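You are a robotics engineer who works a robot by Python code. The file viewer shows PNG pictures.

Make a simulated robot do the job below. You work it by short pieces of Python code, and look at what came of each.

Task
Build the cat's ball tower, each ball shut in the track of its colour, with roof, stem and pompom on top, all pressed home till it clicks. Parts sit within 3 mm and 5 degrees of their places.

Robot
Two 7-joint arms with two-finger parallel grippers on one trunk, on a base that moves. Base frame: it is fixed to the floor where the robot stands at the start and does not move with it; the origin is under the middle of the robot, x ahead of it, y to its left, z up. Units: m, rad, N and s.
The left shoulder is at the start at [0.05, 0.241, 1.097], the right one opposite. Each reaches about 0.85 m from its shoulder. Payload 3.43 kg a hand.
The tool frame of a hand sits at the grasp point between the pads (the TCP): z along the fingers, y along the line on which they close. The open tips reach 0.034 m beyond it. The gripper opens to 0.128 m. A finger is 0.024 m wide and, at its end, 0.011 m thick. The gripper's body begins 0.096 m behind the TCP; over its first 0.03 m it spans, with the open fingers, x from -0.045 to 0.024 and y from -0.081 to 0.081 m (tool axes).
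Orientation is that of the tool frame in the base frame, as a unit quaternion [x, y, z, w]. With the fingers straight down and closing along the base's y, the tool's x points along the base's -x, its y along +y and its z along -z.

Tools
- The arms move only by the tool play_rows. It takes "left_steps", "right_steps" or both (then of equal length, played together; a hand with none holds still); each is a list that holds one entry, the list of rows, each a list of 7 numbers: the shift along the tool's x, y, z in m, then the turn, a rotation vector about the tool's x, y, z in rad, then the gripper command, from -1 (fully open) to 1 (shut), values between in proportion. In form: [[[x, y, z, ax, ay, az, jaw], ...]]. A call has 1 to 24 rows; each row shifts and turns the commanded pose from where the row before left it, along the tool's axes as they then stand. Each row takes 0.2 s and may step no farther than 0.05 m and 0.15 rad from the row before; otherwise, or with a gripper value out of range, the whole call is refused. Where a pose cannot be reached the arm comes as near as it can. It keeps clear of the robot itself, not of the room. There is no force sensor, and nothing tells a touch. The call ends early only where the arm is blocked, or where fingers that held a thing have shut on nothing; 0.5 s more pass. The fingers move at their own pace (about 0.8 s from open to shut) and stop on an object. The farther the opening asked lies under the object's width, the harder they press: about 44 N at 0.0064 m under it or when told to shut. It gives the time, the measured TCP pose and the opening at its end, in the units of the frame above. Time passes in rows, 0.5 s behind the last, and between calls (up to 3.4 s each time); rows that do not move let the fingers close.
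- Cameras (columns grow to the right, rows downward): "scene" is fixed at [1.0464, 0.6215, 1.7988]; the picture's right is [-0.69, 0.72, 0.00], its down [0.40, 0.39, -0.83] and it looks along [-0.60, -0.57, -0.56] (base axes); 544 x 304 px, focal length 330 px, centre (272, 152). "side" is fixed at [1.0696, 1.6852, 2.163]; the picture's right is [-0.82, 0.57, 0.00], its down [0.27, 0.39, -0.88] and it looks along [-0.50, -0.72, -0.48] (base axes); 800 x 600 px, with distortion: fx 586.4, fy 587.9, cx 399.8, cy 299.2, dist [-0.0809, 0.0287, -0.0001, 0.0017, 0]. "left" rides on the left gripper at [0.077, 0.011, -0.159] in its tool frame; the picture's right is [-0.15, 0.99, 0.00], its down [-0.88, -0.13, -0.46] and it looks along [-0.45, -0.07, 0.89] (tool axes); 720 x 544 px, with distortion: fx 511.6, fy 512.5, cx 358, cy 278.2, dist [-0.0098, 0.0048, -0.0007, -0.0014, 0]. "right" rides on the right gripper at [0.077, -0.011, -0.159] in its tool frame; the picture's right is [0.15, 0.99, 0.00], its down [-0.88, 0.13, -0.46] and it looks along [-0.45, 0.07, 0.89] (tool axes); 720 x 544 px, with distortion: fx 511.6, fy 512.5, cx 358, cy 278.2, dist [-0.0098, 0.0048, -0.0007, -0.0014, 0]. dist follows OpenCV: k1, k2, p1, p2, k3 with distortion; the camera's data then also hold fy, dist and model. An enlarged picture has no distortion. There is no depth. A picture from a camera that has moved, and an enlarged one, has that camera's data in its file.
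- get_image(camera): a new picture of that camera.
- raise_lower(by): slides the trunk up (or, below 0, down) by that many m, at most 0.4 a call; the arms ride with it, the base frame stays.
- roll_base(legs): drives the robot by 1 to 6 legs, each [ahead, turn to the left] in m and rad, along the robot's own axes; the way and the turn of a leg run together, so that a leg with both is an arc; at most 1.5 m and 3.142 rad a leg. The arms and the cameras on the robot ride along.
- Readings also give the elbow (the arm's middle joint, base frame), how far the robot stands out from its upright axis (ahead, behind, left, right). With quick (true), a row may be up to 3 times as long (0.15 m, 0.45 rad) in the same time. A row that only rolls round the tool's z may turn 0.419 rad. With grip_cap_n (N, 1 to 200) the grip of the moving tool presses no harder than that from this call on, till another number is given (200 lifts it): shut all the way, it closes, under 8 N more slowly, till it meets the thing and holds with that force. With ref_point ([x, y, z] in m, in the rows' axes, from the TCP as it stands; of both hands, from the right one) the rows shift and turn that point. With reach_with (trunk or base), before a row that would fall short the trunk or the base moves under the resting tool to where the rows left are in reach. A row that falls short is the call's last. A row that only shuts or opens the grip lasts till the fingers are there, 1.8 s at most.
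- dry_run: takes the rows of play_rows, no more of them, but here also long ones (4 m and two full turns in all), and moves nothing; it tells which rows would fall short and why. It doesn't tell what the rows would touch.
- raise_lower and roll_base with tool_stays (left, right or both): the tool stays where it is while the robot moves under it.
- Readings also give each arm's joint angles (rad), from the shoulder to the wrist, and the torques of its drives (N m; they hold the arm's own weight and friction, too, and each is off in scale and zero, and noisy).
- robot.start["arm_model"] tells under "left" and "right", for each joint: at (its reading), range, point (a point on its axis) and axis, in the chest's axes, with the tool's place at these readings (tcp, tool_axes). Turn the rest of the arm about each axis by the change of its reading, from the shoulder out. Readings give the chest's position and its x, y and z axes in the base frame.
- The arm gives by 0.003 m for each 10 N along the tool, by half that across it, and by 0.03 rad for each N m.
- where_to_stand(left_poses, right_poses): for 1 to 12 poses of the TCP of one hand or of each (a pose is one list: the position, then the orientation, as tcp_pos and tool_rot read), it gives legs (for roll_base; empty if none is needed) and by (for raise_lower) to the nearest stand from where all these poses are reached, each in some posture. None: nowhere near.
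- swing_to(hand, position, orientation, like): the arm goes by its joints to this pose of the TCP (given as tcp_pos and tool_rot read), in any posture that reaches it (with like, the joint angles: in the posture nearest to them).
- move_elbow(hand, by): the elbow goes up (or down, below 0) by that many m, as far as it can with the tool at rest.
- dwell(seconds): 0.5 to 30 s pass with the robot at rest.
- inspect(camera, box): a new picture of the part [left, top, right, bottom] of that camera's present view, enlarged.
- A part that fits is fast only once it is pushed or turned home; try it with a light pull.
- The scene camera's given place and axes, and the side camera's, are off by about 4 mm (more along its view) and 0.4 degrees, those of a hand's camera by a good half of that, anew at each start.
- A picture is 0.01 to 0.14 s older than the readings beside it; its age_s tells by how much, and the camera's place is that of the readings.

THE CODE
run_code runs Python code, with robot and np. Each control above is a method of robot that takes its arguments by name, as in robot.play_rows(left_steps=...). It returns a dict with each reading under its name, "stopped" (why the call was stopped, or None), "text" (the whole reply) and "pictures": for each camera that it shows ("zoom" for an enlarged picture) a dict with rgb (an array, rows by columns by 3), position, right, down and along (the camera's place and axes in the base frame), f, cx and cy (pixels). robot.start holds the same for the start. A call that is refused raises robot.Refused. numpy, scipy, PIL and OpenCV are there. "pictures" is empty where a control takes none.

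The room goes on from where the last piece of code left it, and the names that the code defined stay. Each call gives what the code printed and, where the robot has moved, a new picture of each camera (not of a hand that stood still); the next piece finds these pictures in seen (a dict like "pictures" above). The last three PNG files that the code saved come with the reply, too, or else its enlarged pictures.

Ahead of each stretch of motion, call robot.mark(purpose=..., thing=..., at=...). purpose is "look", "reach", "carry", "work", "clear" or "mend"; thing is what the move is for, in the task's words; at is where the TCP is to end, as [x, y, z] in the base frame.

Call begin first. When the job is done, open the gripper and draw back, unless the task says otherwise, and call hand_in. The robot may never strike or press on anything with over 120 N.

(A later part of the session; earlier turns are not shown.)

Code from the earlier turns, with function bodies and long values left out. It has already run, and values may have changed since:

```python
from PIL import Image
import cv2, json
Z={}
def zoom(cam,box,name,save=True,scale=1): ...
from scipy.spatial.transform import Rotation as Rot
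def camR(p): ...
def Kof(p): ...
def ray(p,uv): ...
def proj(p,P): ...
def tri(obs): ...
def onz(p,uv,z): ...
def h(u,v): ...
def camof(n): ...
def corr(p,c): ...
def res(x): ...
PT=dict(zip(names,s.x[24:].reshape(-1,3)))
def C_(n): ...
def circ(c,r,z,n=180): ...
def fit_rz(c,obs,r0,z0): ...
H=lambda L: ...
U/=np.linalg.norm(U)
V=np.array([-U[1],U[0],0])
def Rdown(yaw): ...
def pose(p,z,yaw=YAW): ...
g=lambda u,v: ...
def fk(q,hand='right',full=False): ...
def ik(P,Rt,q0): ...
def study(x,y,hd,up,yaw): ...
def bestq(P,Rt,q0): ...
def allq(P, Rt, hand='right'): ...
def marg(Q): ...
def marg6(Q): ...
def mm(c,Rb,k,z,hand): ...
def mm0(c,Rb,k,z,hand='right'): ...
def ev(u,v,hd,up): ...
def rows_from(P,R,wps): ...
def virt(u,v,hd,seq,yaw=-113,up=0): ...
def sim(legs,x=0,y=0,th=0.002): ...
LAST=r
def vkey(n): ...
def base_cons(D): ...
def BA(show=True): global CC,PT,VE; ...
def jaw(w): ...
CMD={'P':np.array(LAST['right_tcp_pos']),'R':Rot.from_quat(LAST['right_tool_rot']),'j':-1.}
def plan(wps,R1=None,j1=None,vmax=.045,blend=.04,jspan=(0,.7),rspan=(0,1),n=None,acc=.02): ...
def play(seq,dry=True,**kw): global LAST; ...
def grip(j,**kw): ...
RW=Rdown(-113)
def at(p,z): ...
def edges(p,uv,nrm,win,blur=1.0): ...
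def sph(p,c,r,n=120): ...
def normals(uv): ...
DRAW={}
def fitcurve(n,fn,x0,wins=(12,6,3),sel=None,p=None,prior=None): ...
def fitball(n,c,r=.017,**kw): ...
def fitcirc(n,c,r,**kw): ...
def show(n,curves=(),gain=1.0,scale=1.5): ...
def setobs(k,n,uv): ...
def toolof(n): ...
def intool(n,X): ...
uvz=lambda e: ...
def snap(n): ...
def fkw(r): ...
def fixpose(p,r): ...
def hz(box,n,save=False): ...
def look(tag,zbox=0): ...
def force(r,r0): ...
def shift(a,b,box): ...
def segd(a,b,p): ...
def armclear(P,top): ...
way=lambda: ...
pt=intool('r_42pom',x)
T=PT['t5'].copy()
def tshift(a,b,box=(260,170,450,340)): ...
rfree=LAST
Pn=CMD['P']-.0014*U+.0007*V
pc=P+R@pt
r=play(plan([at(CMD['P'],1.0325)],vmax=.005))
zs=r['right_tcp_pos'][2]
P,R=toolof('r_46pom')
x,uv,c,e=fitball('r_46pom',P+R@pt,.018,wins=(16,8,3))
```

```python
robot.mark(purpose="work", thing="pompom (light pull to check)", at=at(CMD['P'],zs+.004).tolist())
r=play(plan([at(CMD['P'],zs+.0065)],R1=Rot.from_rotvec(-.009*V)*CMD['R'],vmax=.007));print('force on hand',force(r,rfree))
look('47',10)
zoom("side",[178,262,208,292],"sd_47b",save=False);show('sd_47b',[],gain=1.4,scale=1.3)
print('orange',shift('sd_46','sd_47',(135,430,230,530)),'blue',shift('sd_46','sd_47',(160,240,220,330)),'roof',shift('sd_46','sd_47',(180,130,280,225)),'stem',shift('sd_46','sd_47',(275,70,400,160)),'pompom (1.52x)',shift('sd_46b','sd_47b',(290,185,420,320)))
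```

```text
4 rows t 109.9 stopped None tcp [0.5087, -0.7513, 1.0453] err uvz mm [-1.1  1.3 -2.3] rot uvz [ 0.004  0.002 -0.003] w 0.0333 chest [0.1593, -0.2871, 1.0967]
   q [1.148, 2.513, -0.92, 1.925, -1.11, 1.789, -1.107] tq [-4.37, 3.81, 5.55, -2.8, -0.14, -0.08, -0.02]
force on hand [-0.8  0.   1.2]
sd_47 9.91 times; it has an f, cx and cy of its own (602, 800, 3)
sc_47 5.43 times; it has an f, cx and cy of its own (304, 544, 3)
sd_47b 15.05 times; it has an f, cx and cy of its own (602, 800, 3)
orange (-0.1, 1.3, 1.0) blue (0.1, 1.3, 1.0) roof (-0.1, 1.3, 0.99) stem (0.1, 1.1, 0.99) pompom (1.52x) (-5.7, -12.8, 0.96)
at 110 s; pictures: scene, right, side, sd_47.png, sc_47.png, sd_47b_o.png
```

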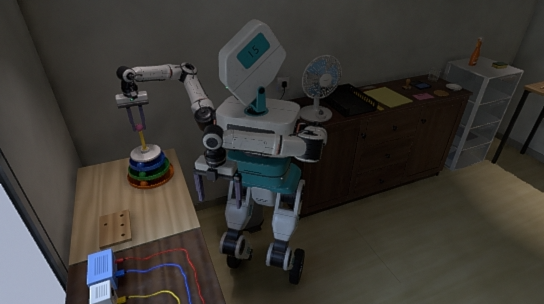

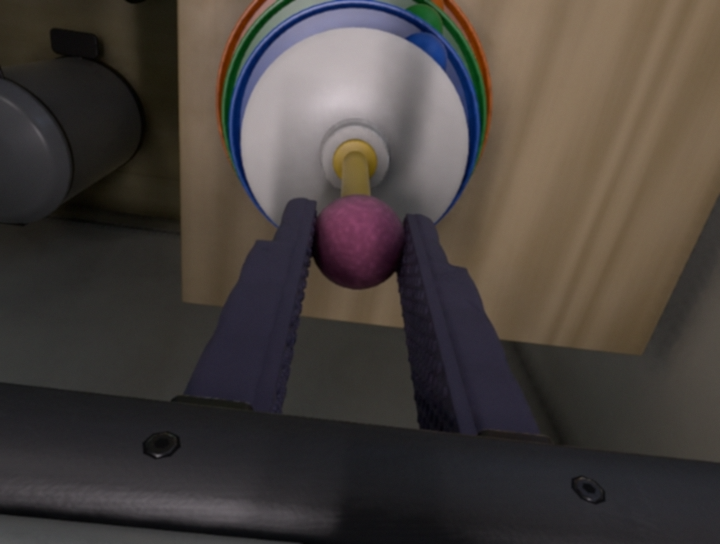

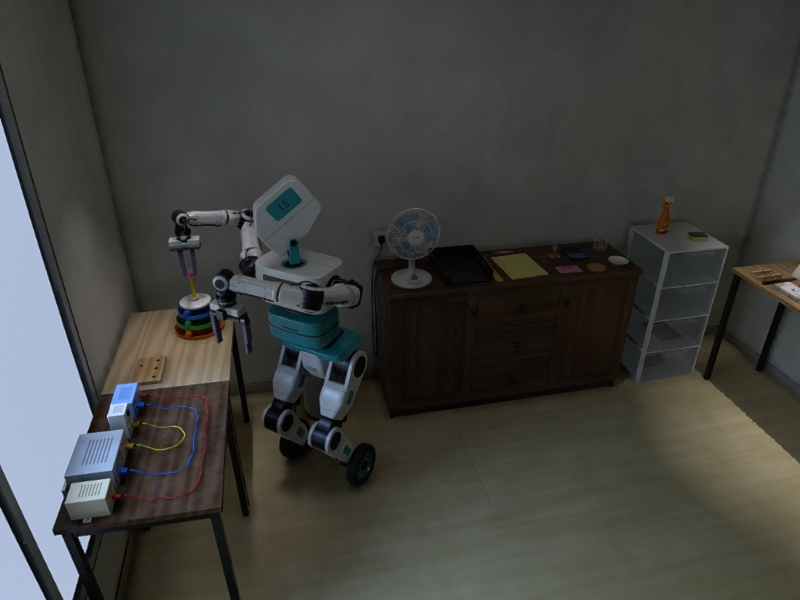

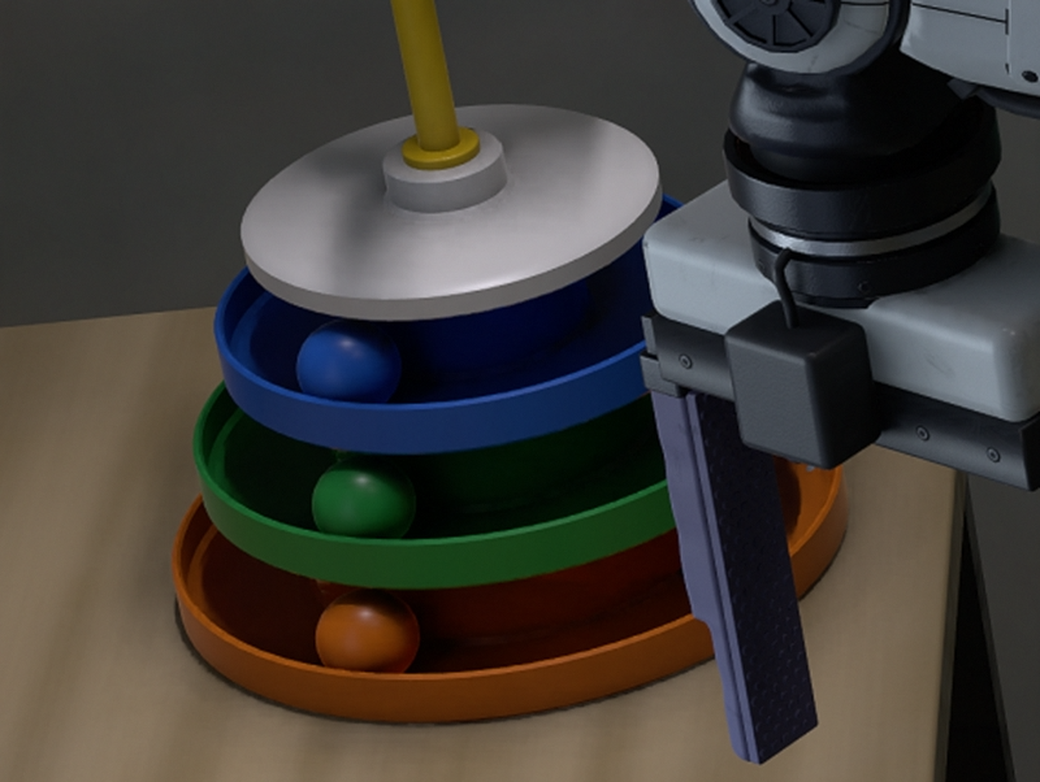

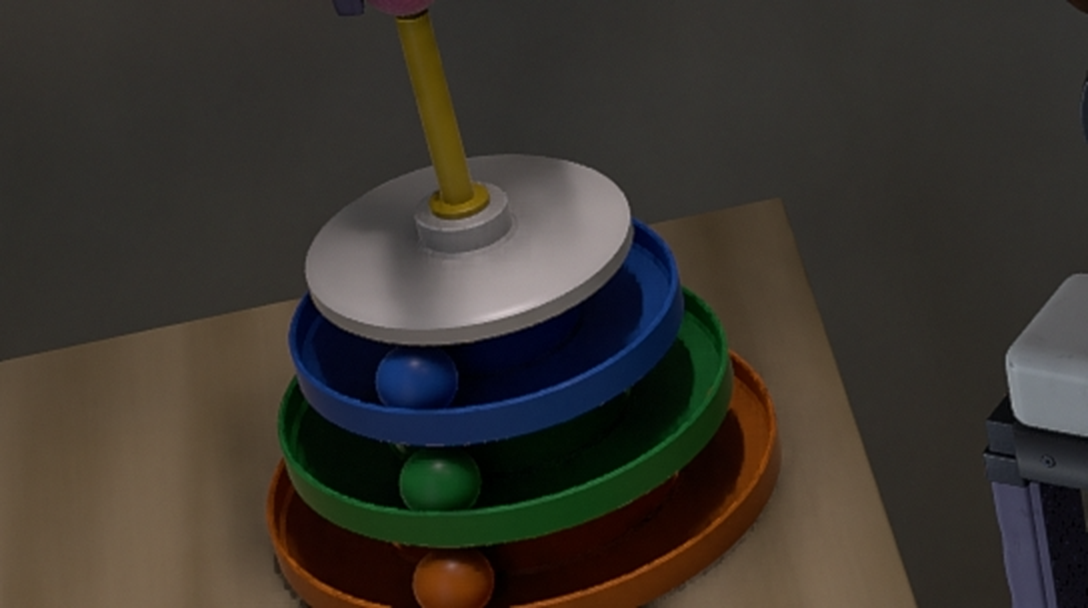

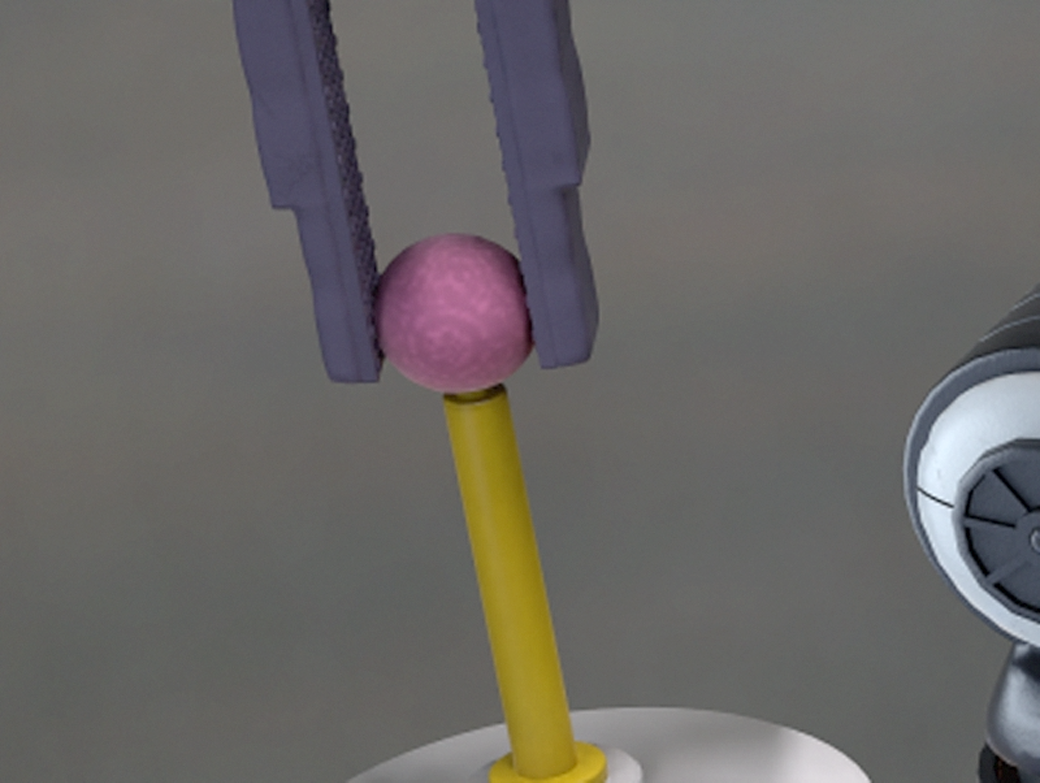

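```python
hz([290,110,430,220],'r_47stem')
robot.mark(purpose="mend", thing="pompom (lift clear to press again)", at=at(CMD['P'],1.062).tolist())
RP=Rot.from_rotvec(-.007*U-.017*V)*RW
r=play(plan([at(CMD['P'],1.0645)],R1=RP,vmax=.007))
def pomoff(tag):
    hz(None,'r_%sfull'%tag);hz([280,170,440,310],'r_%spom'%tag);n='r_%sstem'%tag;hz([290,110,430,220],n)
    return off(n)
def off(n):
    P,R=toolof(n);pc=P+R@[.001,.0005,.0208]
    x,uv,c,e=fitcirc(n,PT['t5c']-[0,0,.002],.013,wins=(24,10,4));tip=np.r_[x[:2],PT['t5'][2]]
    print(n,'centre - tip by picture',uvz(pc-tip),'r',x[2].round(4),c,e,'tip',tip);return pc-tip
for n in ('r_43stem','r_44stem','r_45stem','r_47stem'): off(n)
DRAW.clear();o=pomoff('48');print('texture',tshift('r_43pom','r_48pom'));show('r_48stem',gain=1.2)
zoom("side",[178,262,208,292],"sd_48b",save=False);show('sd_48b',[],gain=1.4,scale=1.3)
```

```text
r_47stem 4.97 times; it has an f, cx and cy of its own (546, 720, 3)
5 rows t 111.1 stopped None tcp [0.5091, -0.752, 1.0616] err uvz mm [-0.5  0.8 -2.9] rot uvz [ 0.006  0.001 -0.003] w 0.0333 chest [0.1595, -0.2873, 1.0967]
   q [1.126, 2.515, -0.871, 1.897, -1.091, 1.817, -1.112] tq [-4.67, 4.38, 5.79, -2.67, 0.05, 0.1, -0.06]
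r_43stem centre - tip by picture [-1.4  3.1 19.5] r 0.0126 94 0.74 tip [ 0.508  -0.7519  1.0197]
r_44stem centre - tip by picture [ 1.3  0.7 14.6] r 0.0127 95 0.7 tip [ 0.5083 -0.7524  1.0197]
r_45stem centre - tip by picture [-0.2  0.  10.2] r 0.0131 86 0.77 tip [ 0.509  -0.7526  1.0197]
r_47stem centre - tip by picture [0.8 0.2 4.8] r 0.0126 97 0.74 tip [ 0.5086 -0.7502  1.0197]
r_48pom 3.91 times; it has an f, cx and cy of its own (546, 720, 3)
r_48stem 4.97 times; it has an f, cx and cy of its own (546, 720, 3)
r_48stem centre - tip by picture [ 1.4 -0.3 21.5] r 0.0126 96 0.72 tip [ 0.5091 -0.75    1.0197]
texture (0, 0, 0.95)
sd_48b 15.05 times; it has an f, cx and cy of its own (602, 800, 3)
at 111 s; pictures: scene, right, side, r_48stem_o.png, sd_48b_o.png
```

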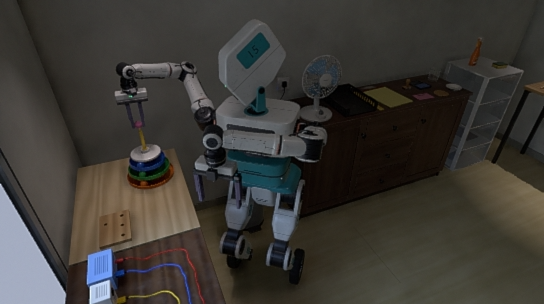

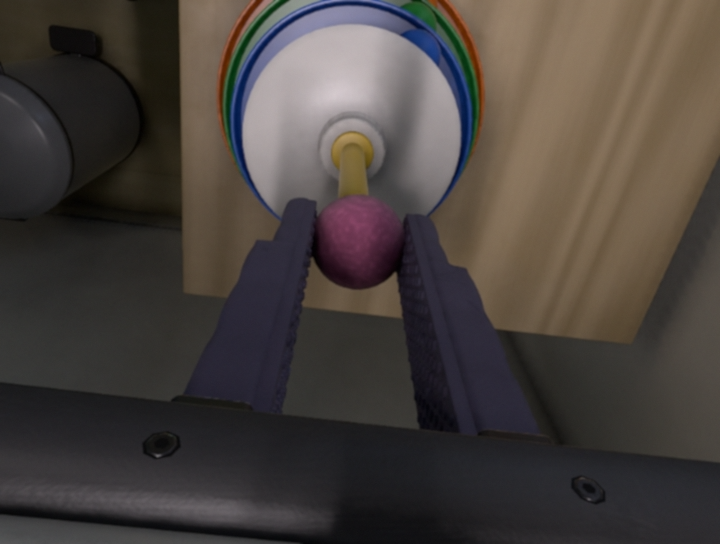

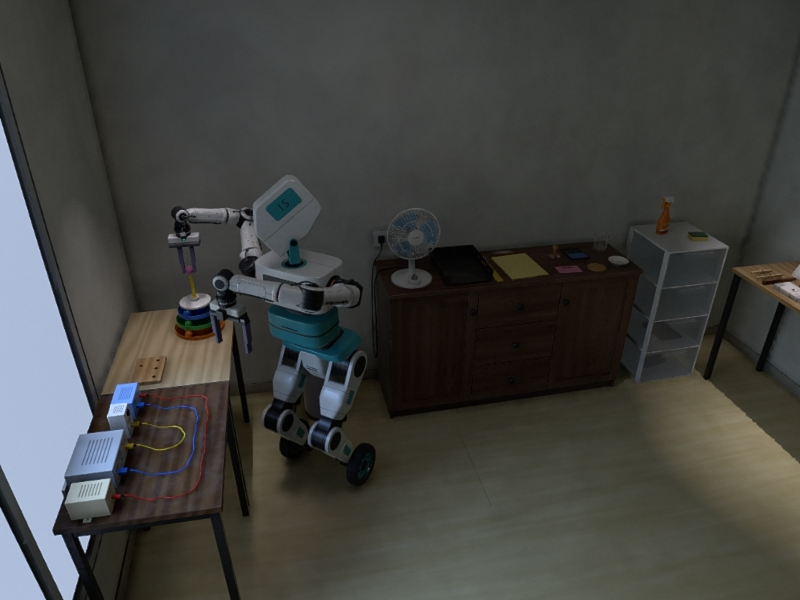

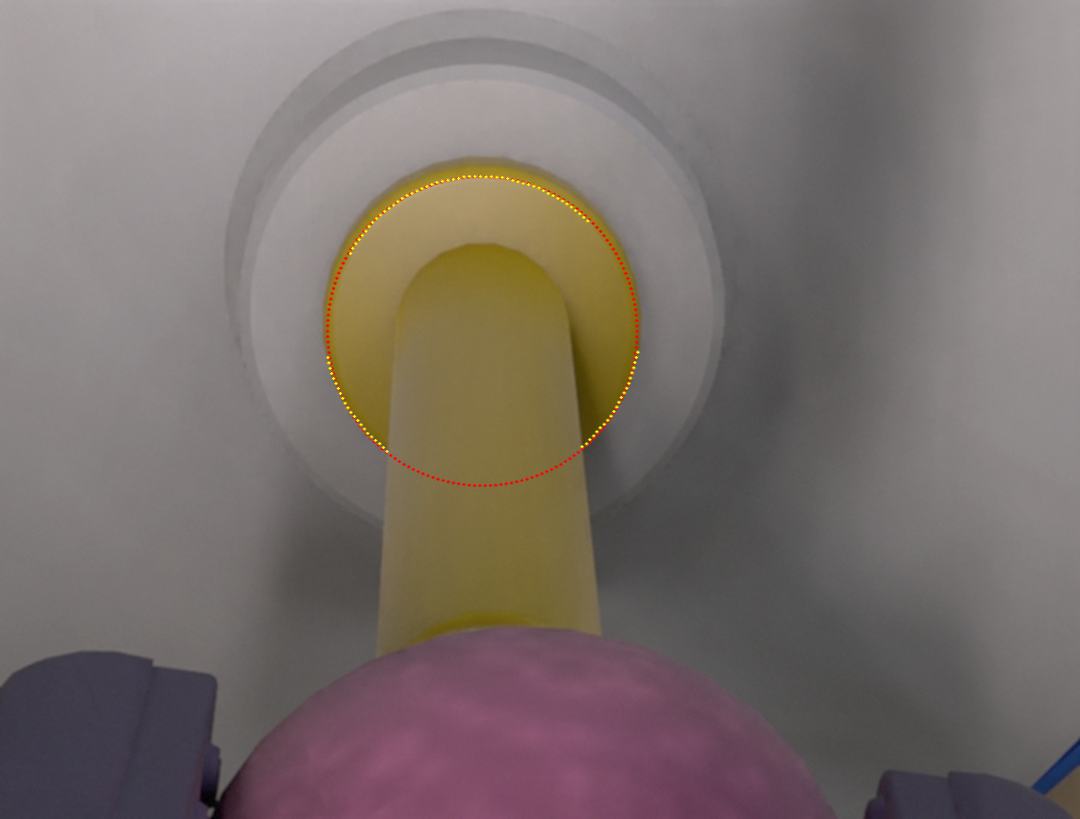

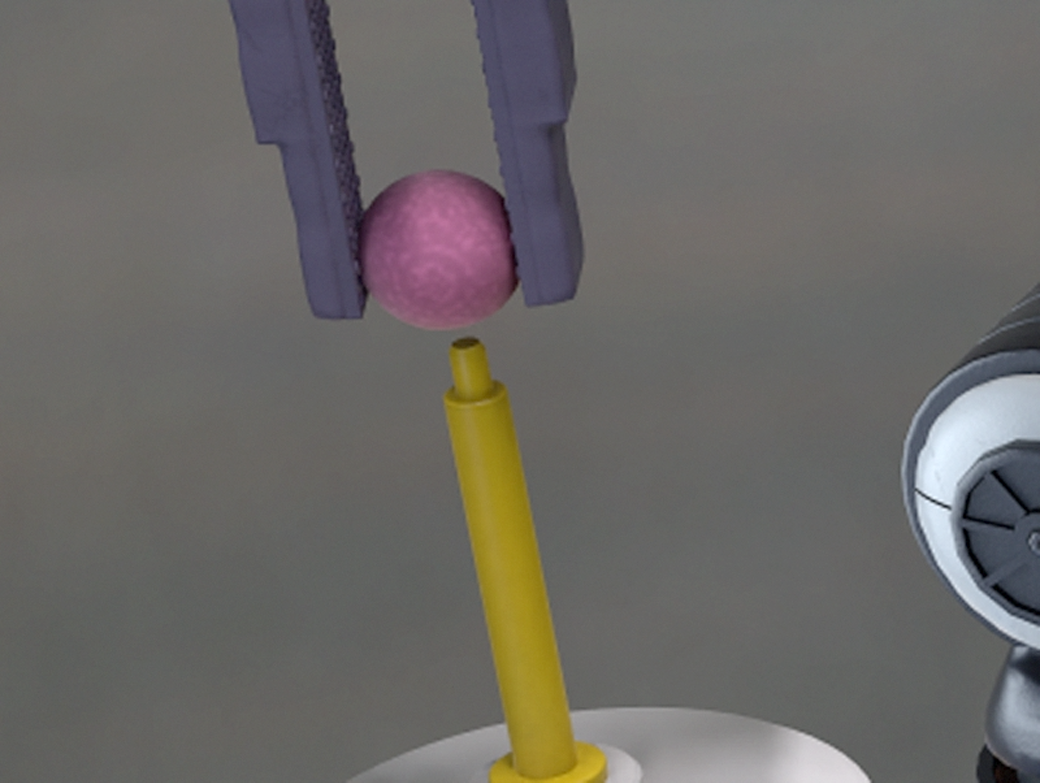

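```python
rfree=LAST
Pn=CMD['P']-.0009*U+.0002*V
robot.mark(purpose="work", thing="pompom (press home again)", at=at(Pn,1.041).tolist())
r=play([(at(Pn,z),RP,1.) for z in (1.0625,1.0595,1.0565,1.0535,1.0505)])
o=pomoff('49');print(force(r,rfree));DRAW.clear()
if r['right_tcp_pos'][2]<1.052:
    rin=LAST
    r=play(plan([at(CMD['P'],1.0302)],vmax=.005));print('force on hand',force(r,rin));zs=r['right_tcp_pos'][2]
    o=pomoff('50');print('texture',tshift('r_43pom','r_50pom'));DRAW.clear()
look('50',10)
zoom("side",[178,262,208,292],"sd_50b",save=False);show('sd_50b',[],gain=1.4,scale=1.3)
print('pompom vs first press',shift('sd_46b','sd_50b',(310,200,400,300)),'stem base',shift('sd_46','sd_50',(275,70,400,160)))
```

```text
5 rows t 112.5 stopped None tcp [0.5078, -0.7512, 1.0477] err uvz mm [-1.1  0.8 -2.8] rot uvz [ 0.006  0.001 -0.003] w 0.0333 chest [0.1596, -0.2873, 1.0967]
   q [1.15, 2.522, -0.911, 1.932, -1.11, 1.791, -1.107] tq [-4.42, 4.36, 5.49, -2.35, -0.12, 0.12, 0.09]
r_49pom 3.91 times; it has an f, cx and cy of its own (546, 720, 3)
r_49stem 4.97 times; it has an f, cx and cy of its own (546, 720, 3)
r_49stem centre - tip by picture [-0.5 -0.2  7.5] r 0.0126 91 0.76 tip [ 0.5092 -0.7505  1.0197]
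[-0.1  0.5  1.3]
6 rows t 113.8 stopped None tcp [0.5064, -0.7499, 1.0418] err uvz mm [-2.9  1.5 11.6] rot uvz [ 0.005 -0.011 -0.003] w 0.0333 chest [0.1577, -0.2858, 1.0963]
   q [1.168, 2.524, -0.941, 1.95, -1.127, 1.766, -1.103] tq [-6.14, 0.13, -2.13, 1.47, -0.01, 0.31, 0.05]
force on hand [ 0.1 -0.4 28.6]
r_50pom 3.91 times; it has an f, cx and cy of its own (546, 720, 3)
r_50stem 4.97 times; it has an f, cx and cy of its own (546, 720, 3)
r_50stem centre - tip by picture [-0.8  0.6  1.2] r 0.0126 97 0.76 tip [ 0.5084 -0.7502  1.0197]
texture (0, 0, 0.93)
sd_50 9.91 times; it has an f, cx and cy of its own (602, 800, 3)
sc_50 5.43 times; it has an f, cx and cy of its own (304, 544, 3)
sd_50b 15.05 times; it has an f, cx and cy of its own (602, 800, 3)
pompom vs first press (2.9, 0.9, 0.99) stem base (0.7, 1.2, 0.99)
at 114 s; pictures: scene, right, side, sd_50.png, sc_50.png, sd_50b_o.png
```

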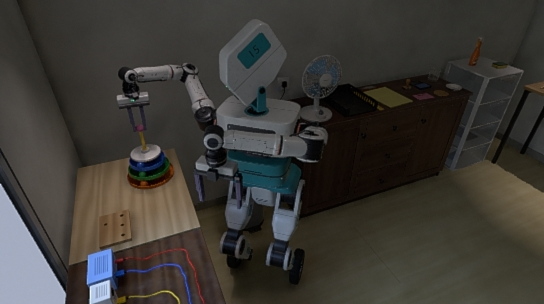

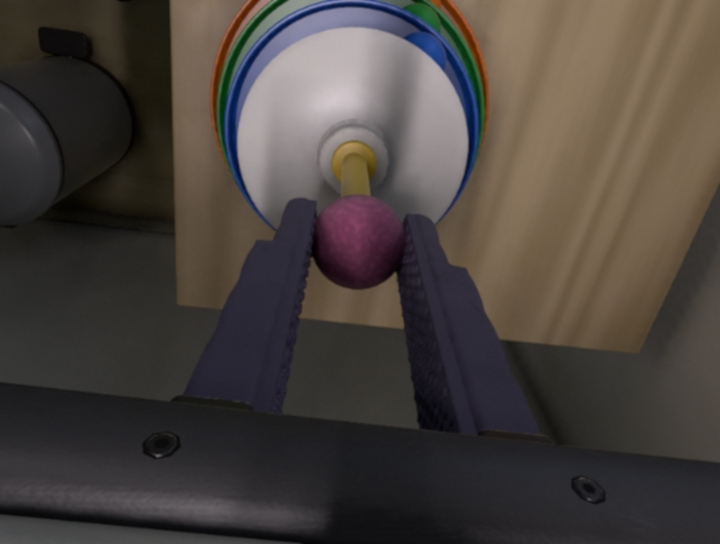

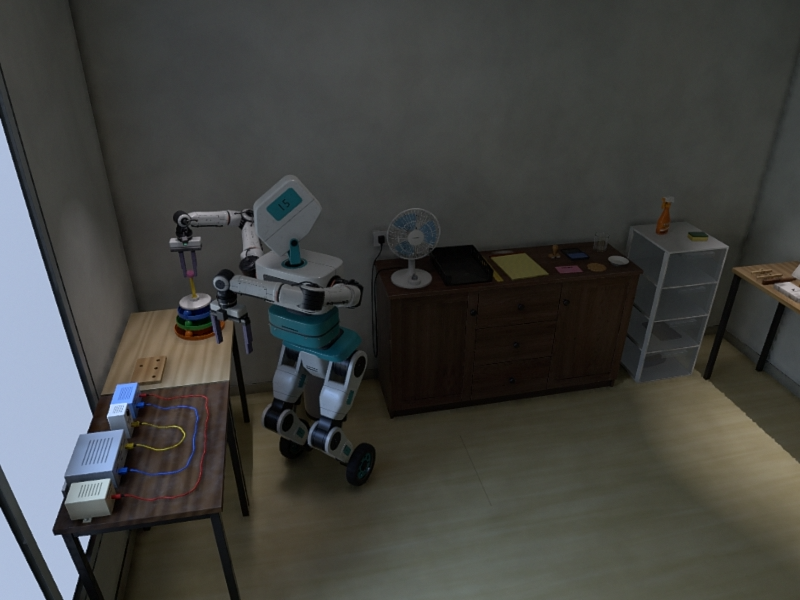

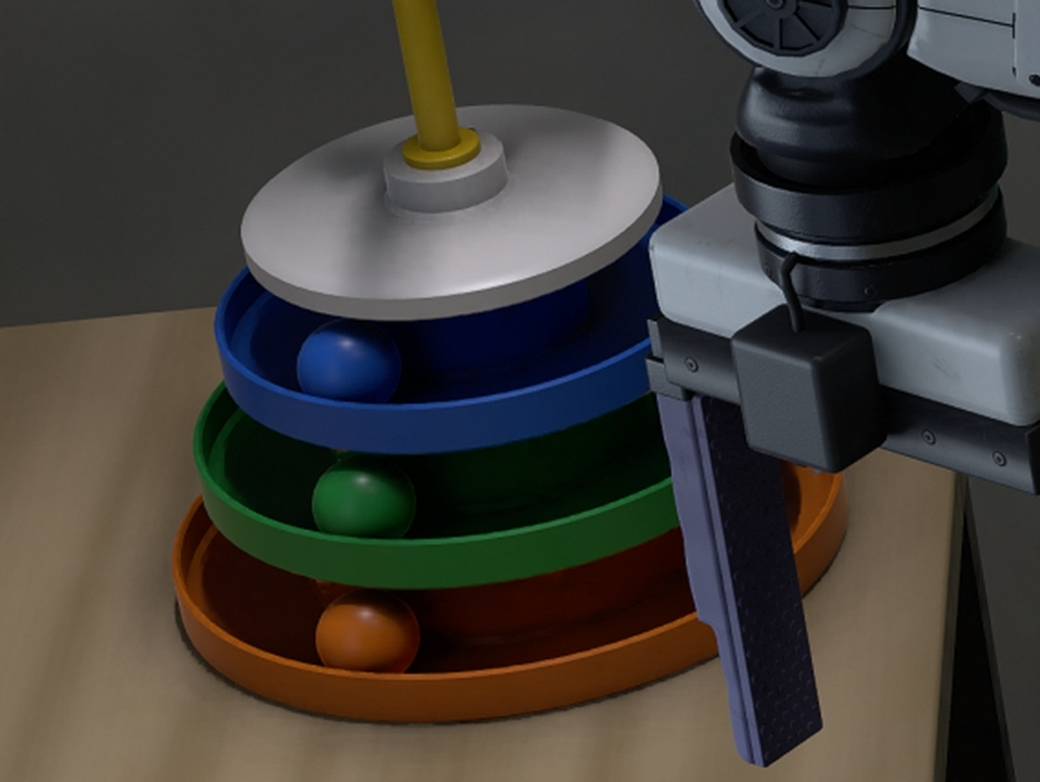

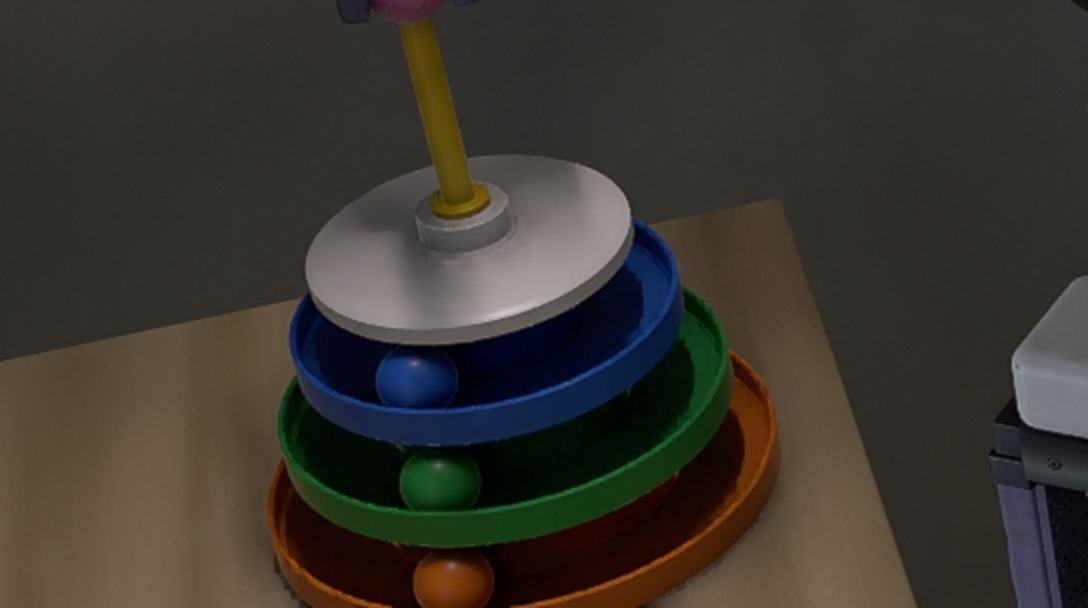

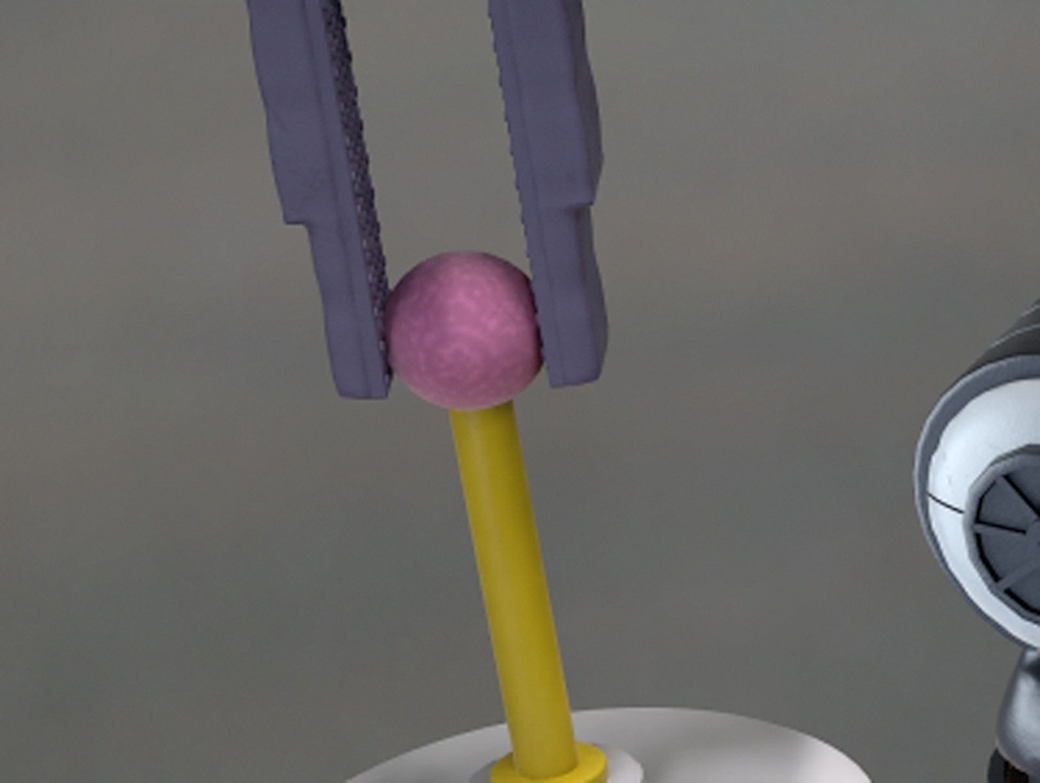

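```python
robot.mark(purpose="work", thing="pompom (light pull to check)", at=at(CMD['P'],1.047).tolist())
r=play([(at(CMD['P'],z),RP,1.) for z in (1.035,1.0405)]);print('force on hand',force(r,rin))
r=play([(at(CMD['P'],z),RP,1.) for z in (1.0408,1.0412,1.0418,1.0428,1.0445,1.047,1.0495)],grip_cap_n=1.5);print('force on hand',force(r,rin))
look('51',10)
zoom("side",[178,262,208,292],"sd_51b",save=False);show('sd_51b',[],gain=1.4,scale=1.3)
print('pompom',shift('sd_50b','sd_51b',(315,185,395,320)),'finger',shift('sd_50b','sd_51b',(205,130,280,320)),'stem base',shift('sd_50','sd_51',(275,70,400,160)),'orange',shift('sd_50','sd_51',(135,430,230,530)))
hz([280,170,440,310],'r_51pom');P,R=toolof('r_51pom')
x,uv,c,e=fitball('r_51pom',P+R@[.001,.0005,.0235],.018,wins=(20,8,3));print(intool('r_51pom',x),x,c,e);DRAW.clear()
```

```text
2 rows t 114.4 stopped None tcp [0.507, -0.7504, 1.0417] err uvz mm [-2.1  1.3  1.2] rot uvz [ 0.001 -0.003 -0.004] w 0.0333 chest [0.1591, -0.2872, 1.0954]
   q [1.161, 2.524, -0.932, 1.95, -1.122, 1.772, -1.1] tq [-5.44, 4.17, 3.63, -1.55, -0.32, 0.22, 0.05]
force on hand [0.1 1.1 6.6]
7 rows t 116.1 stopped None tcp [0.5078, -0.7502, 1.0491] err uvz mm [-1.4  1.8 -0.4] rot uvz [ 0.003 -0.007 -0.002] w 0.0344 chest [0.1594, -0.2877, 1.0958]
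   q [1.152, 2.525, -0.909, 1.941, -1.11, 1.784, -1.1] tq [-4.89, 4.39, 5.33, -2.45, 0.19, 0.15, 0.02]
force on hand [ 0.6 -0.7  0. ]
sd_51 9.91 times; it has an f, cx and cy of its own (602, 800, 3)
sc_51 5.43 times; it has an f, cx and cy of its own (304, 544, 3)
sd_51b 15.05 times; it has an f, cx and cy of its own (602, 800, 3)
pompom (-4.7, -20.0, 0.95) finger (-5.9, -20.0, 0.99) stem base (0.1, -0.2, 1.0) orange (0.7, 0.1, 1.0)
r_51pom 3.91 times; it has an f, cx and cy of its own (546, 720, 3)
[0.0009 0.0005 0.0209] [ 0.5085 -0.7498  1.028 ] 103 0.52
at 116 s; pictures: scene, right, side, sd_51.png, sc_51.png, sd_51b_o.png
```

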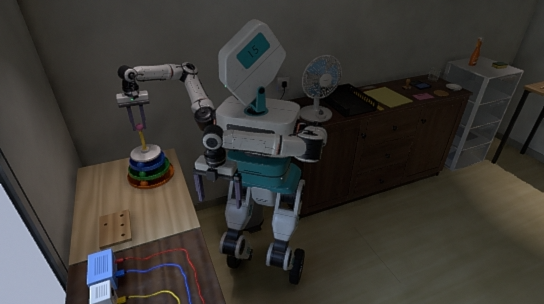

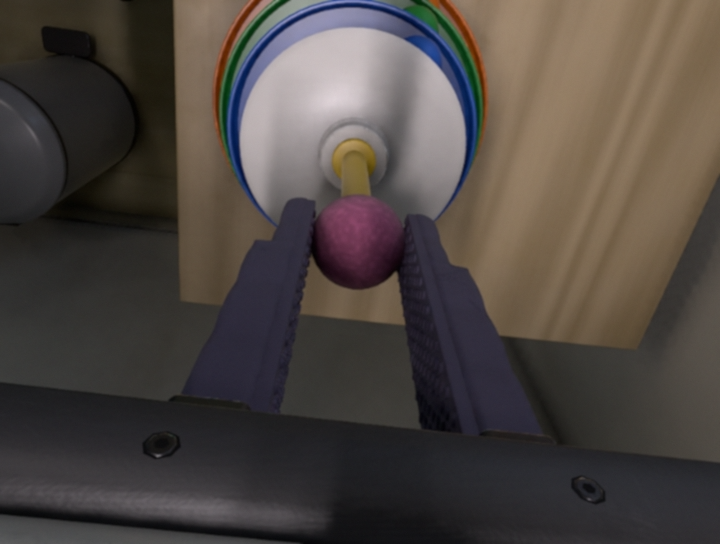

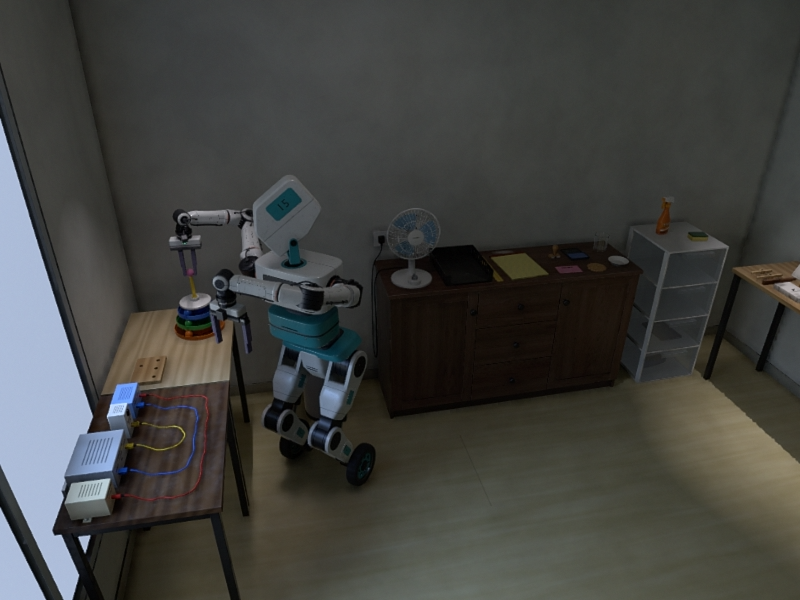

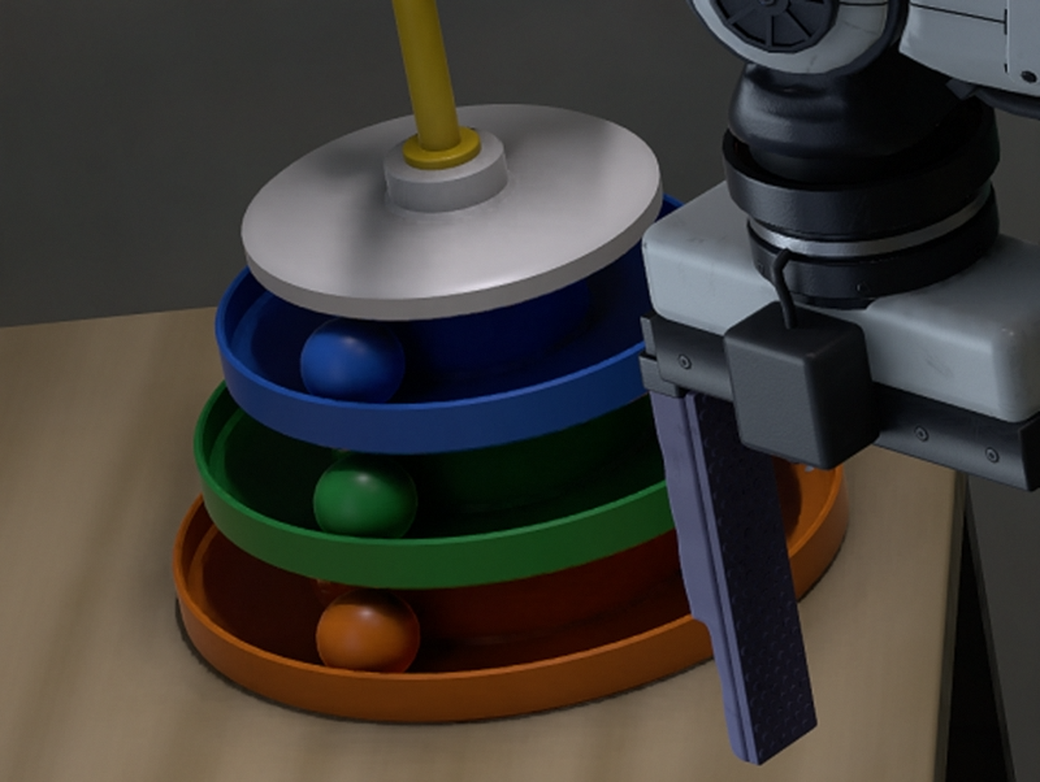

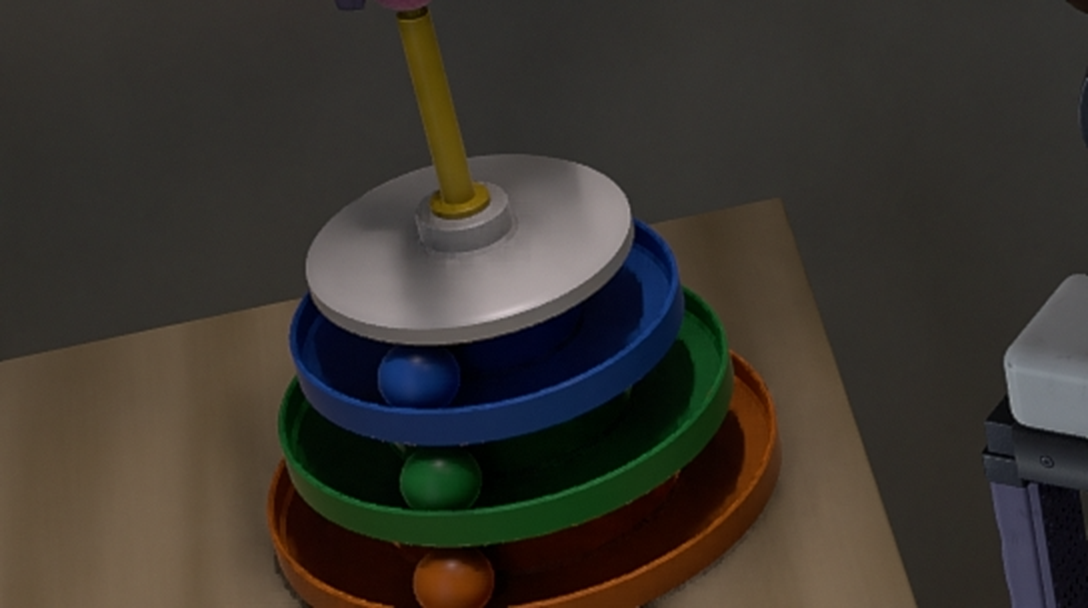

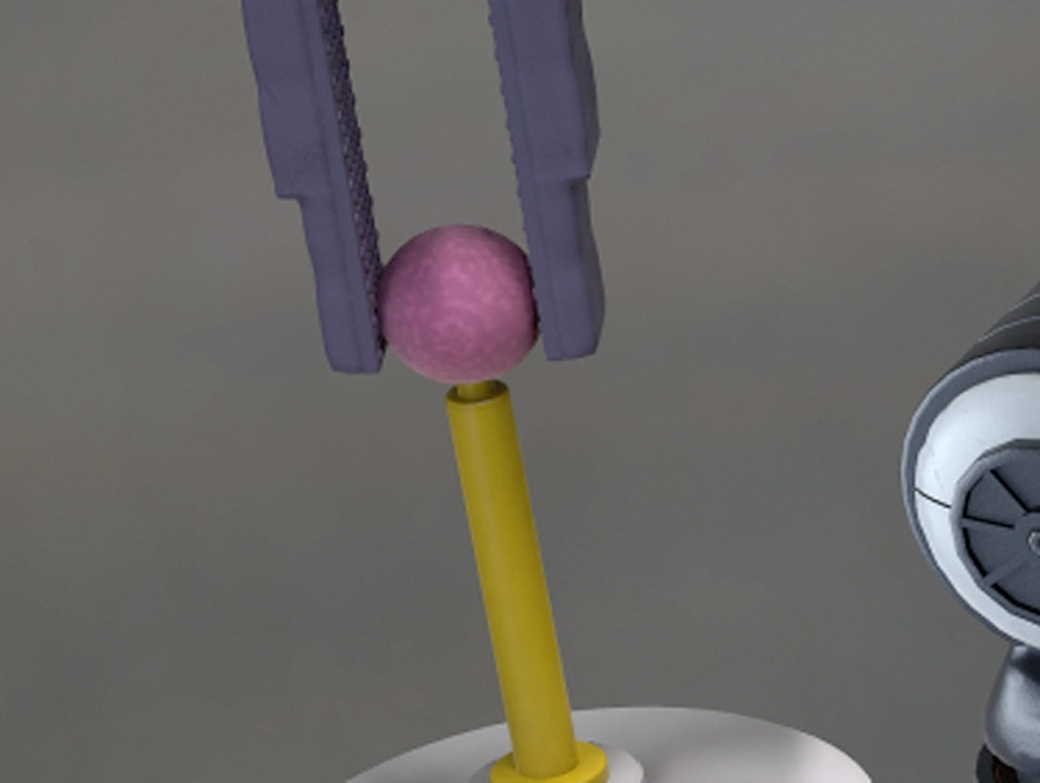

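```python
hz([280,170,440,310],'r_52pom')
for a,b in (('r_50pom','r_51pom'),('r_50pom','r_52pom')):
    print(a,b,'left finger',shift(a,b,(40,90,175,200)),'right finger',shift(a,b,(550,155,680,250)))
Image.fromarray(np.hstack([(255*(Z[n]['rgb']/255.)**.5).astype(np.uint8) for n in ('r_50pom','r_52pom')])).save('grip52.png')
look('52',10)
for a,b in (('sd_38','sd_46'),('sd_46','sd_47'),('sd_47','sd_50'),('sd_50','sd_51'),('sd_51','sd_52')):
    print(a,b,'base',shift(a,b,(125,400,200,520)),'knob',shift(a,b,(275,70,400,160)),'balls',[shift(a,b,(x-28,y-22,x+28,y+14))[:2] for x,y in ((268,282),(280,384),(283,487))])
for n in ('sd_44','sd_45','sd_46b','sd_47b','sd_48b','sd_50b','sd_51b'):
    print(n,'upper stem',shift('sd_43',n,(330,330,420,380))[0],'collar',shift('sd_43',n,(360,540,480,576)))
zoom("side",[125,350,175,390],"sd_board")
```

```text
r_52pom 3.91 times; it has an f, cx and cy of its own (546, 720, 3)
r_50pom r_51pom left finger (-4.4, -0.7, 1.0) right finger (-7.6, -9.7, 0.92)
r_50pom r_52pom left finger (-4.4, -0.7, 1.0) right finger (-7.6, -9.7, 0.93)
sd_52 9.91 times; it has an f, cx and cy of its own (602, 800, 3)
sc_52 5.43 times; it has an f, cx and cy of its own (304, 544, 3)
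sd_38 sd_46 base (-2.1, 1.3, 0.99) knob (-2.2, 1.1, 0.92) balls [(-2.2, 1.2), (-1.6, 1.3), (-2.2, 1.3)]
sd_46 sd_47 base (0.1, 1.3, 1.0) knob (0.1, 1.1, 0.99) balls [(-0.8, 1.3), (-0.9, 1.4), (-1.1, 1.3)]
sd_47 sd_50 base (0.1, -0.1, 1.0) knob (0.6, 0.0, 0.99) balls [(-0.1, -0.2), (-0.2, -0.1), (-0.1, 0.0)]
sd_50 sd_51 base (0.6, 0.1, 1.0) knob (0.1, -0.2, 1.0) balls [(2.1, -0.4), (0.6, -0.3), (0.4, -0.3)]
sd_51 sd_52 base (-0.0, 0.0, 1.0) knob (-0.0, -0.0, 1.0) balls [(-0.0, 0.1), (0.0, 0.0), (0.0, 0.0)]
sd_44 upper stem -2.1 collar (-0.1, 0.0, 1.0)
sd_45 upper stem -0.1 collar (0.1, -0.0, 1.0)
sd_46b upper stem 6.0 collar (1.6, 0.6, 0.99)
sd_47b upper stem 2.1 collar (1.8, 2.6, 1.0)
sd_48b upper stem -1.9 collar (1.8, 2.6, 0.99)
sd_50b upper stem 6.0 collar (2.6, 2.6, 1.0)
sd_51b upper stem 6.1 collar (2.8, 2.1, 1.0)
sd_board 14.64 times; it has an f, cx and cy of its own (602, 800, 3)
at 116 s; pictures: sd_52.png, sc_52.png, sd_board.png
```

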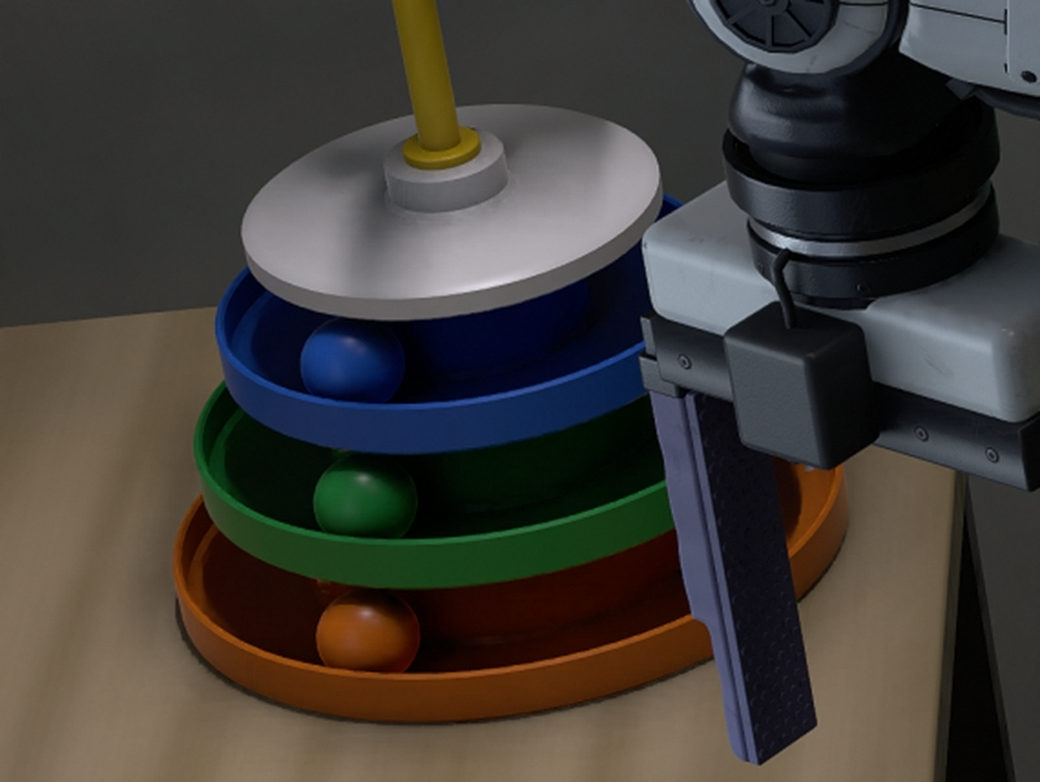

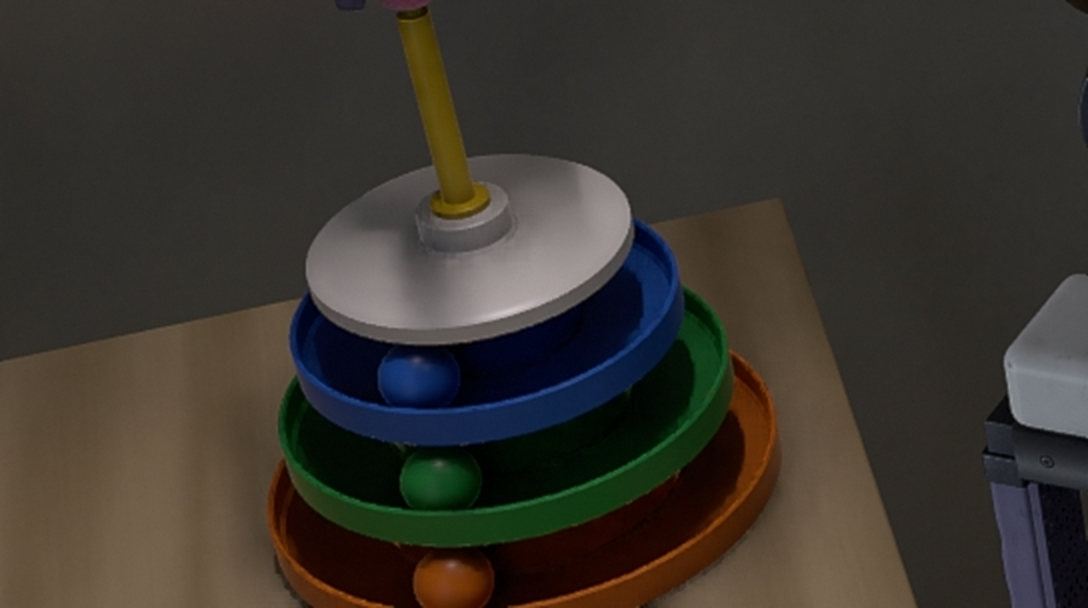

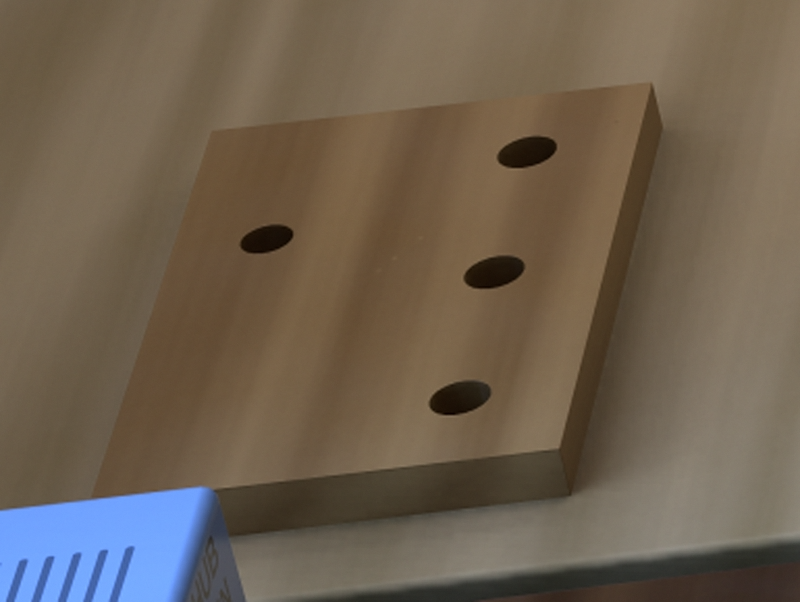

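```python
Image.fromarray(np.hstack([(255*(Z[n]['rgb']/255.)**.5).astype(np.uint8) for n in ('r_50pom','r_52pom')])).save('grip52b.png')
crop=lambda n:cv2.resize((255*np.clip(Z[n]['rgb'][150:350,270:440]/255.*1.5,0,1)**.7).astype(np.uint8),None,fx=3,fy=3,interpolation=cv2.INTER_CUBIC)
Image.fromarray(np.hstack([crop(n) for n in ('sd_48b','sd_50b','sd_51b')])).save('seat.png')
ax=np.array([.5085,-.7498,0])
def onaxis(n,uv):
    p=C_(n);r=ray(p,uv);t=((ax-p['position'])@V)/(r@V);return p['position']+t*r
for n,z in (('sd_46b',1.022),('sd_50b',1.022),('sd_51b',1.029),('sd_48b',1.042)):
    x,uv,c,e=fitball(n,at(ax,z),.018,wins=(10,5,3),sel=lambda uv:np.abs(uv[:,0]-uv[:,0].mean())<42);print(n,uv,c,e,onaxis(n,uv))
DRAW.clear()
print('shoulder',onaxis('sd_48b',(477/1.3,393/1.3)),'top',onaxis('sd_48b',(465/1.3,343/1.3)))
```

```text
sd_46b [356.1259 252.9878] 54 0.2 [ 0.5088 -0.7499  1.0221]
sd_50b [358.3424 253.8836] 54 0.25 [ 0.5083 -0.7497  1.0218]
sd_51b [354.2191 233.7547] 51 0.27 [ 0.5083 -0.7497  1.0283]
sd_48b [338.5284 191.9026] 54 0.36 [ 0.5102 -0.7505  1.0421]
shoulder [ 0.5085 -0.7498  1.006 ] top [ 0.5089 -0.75    1.0186]
at 116 s; pictures: grip52b.png, seat.png
```

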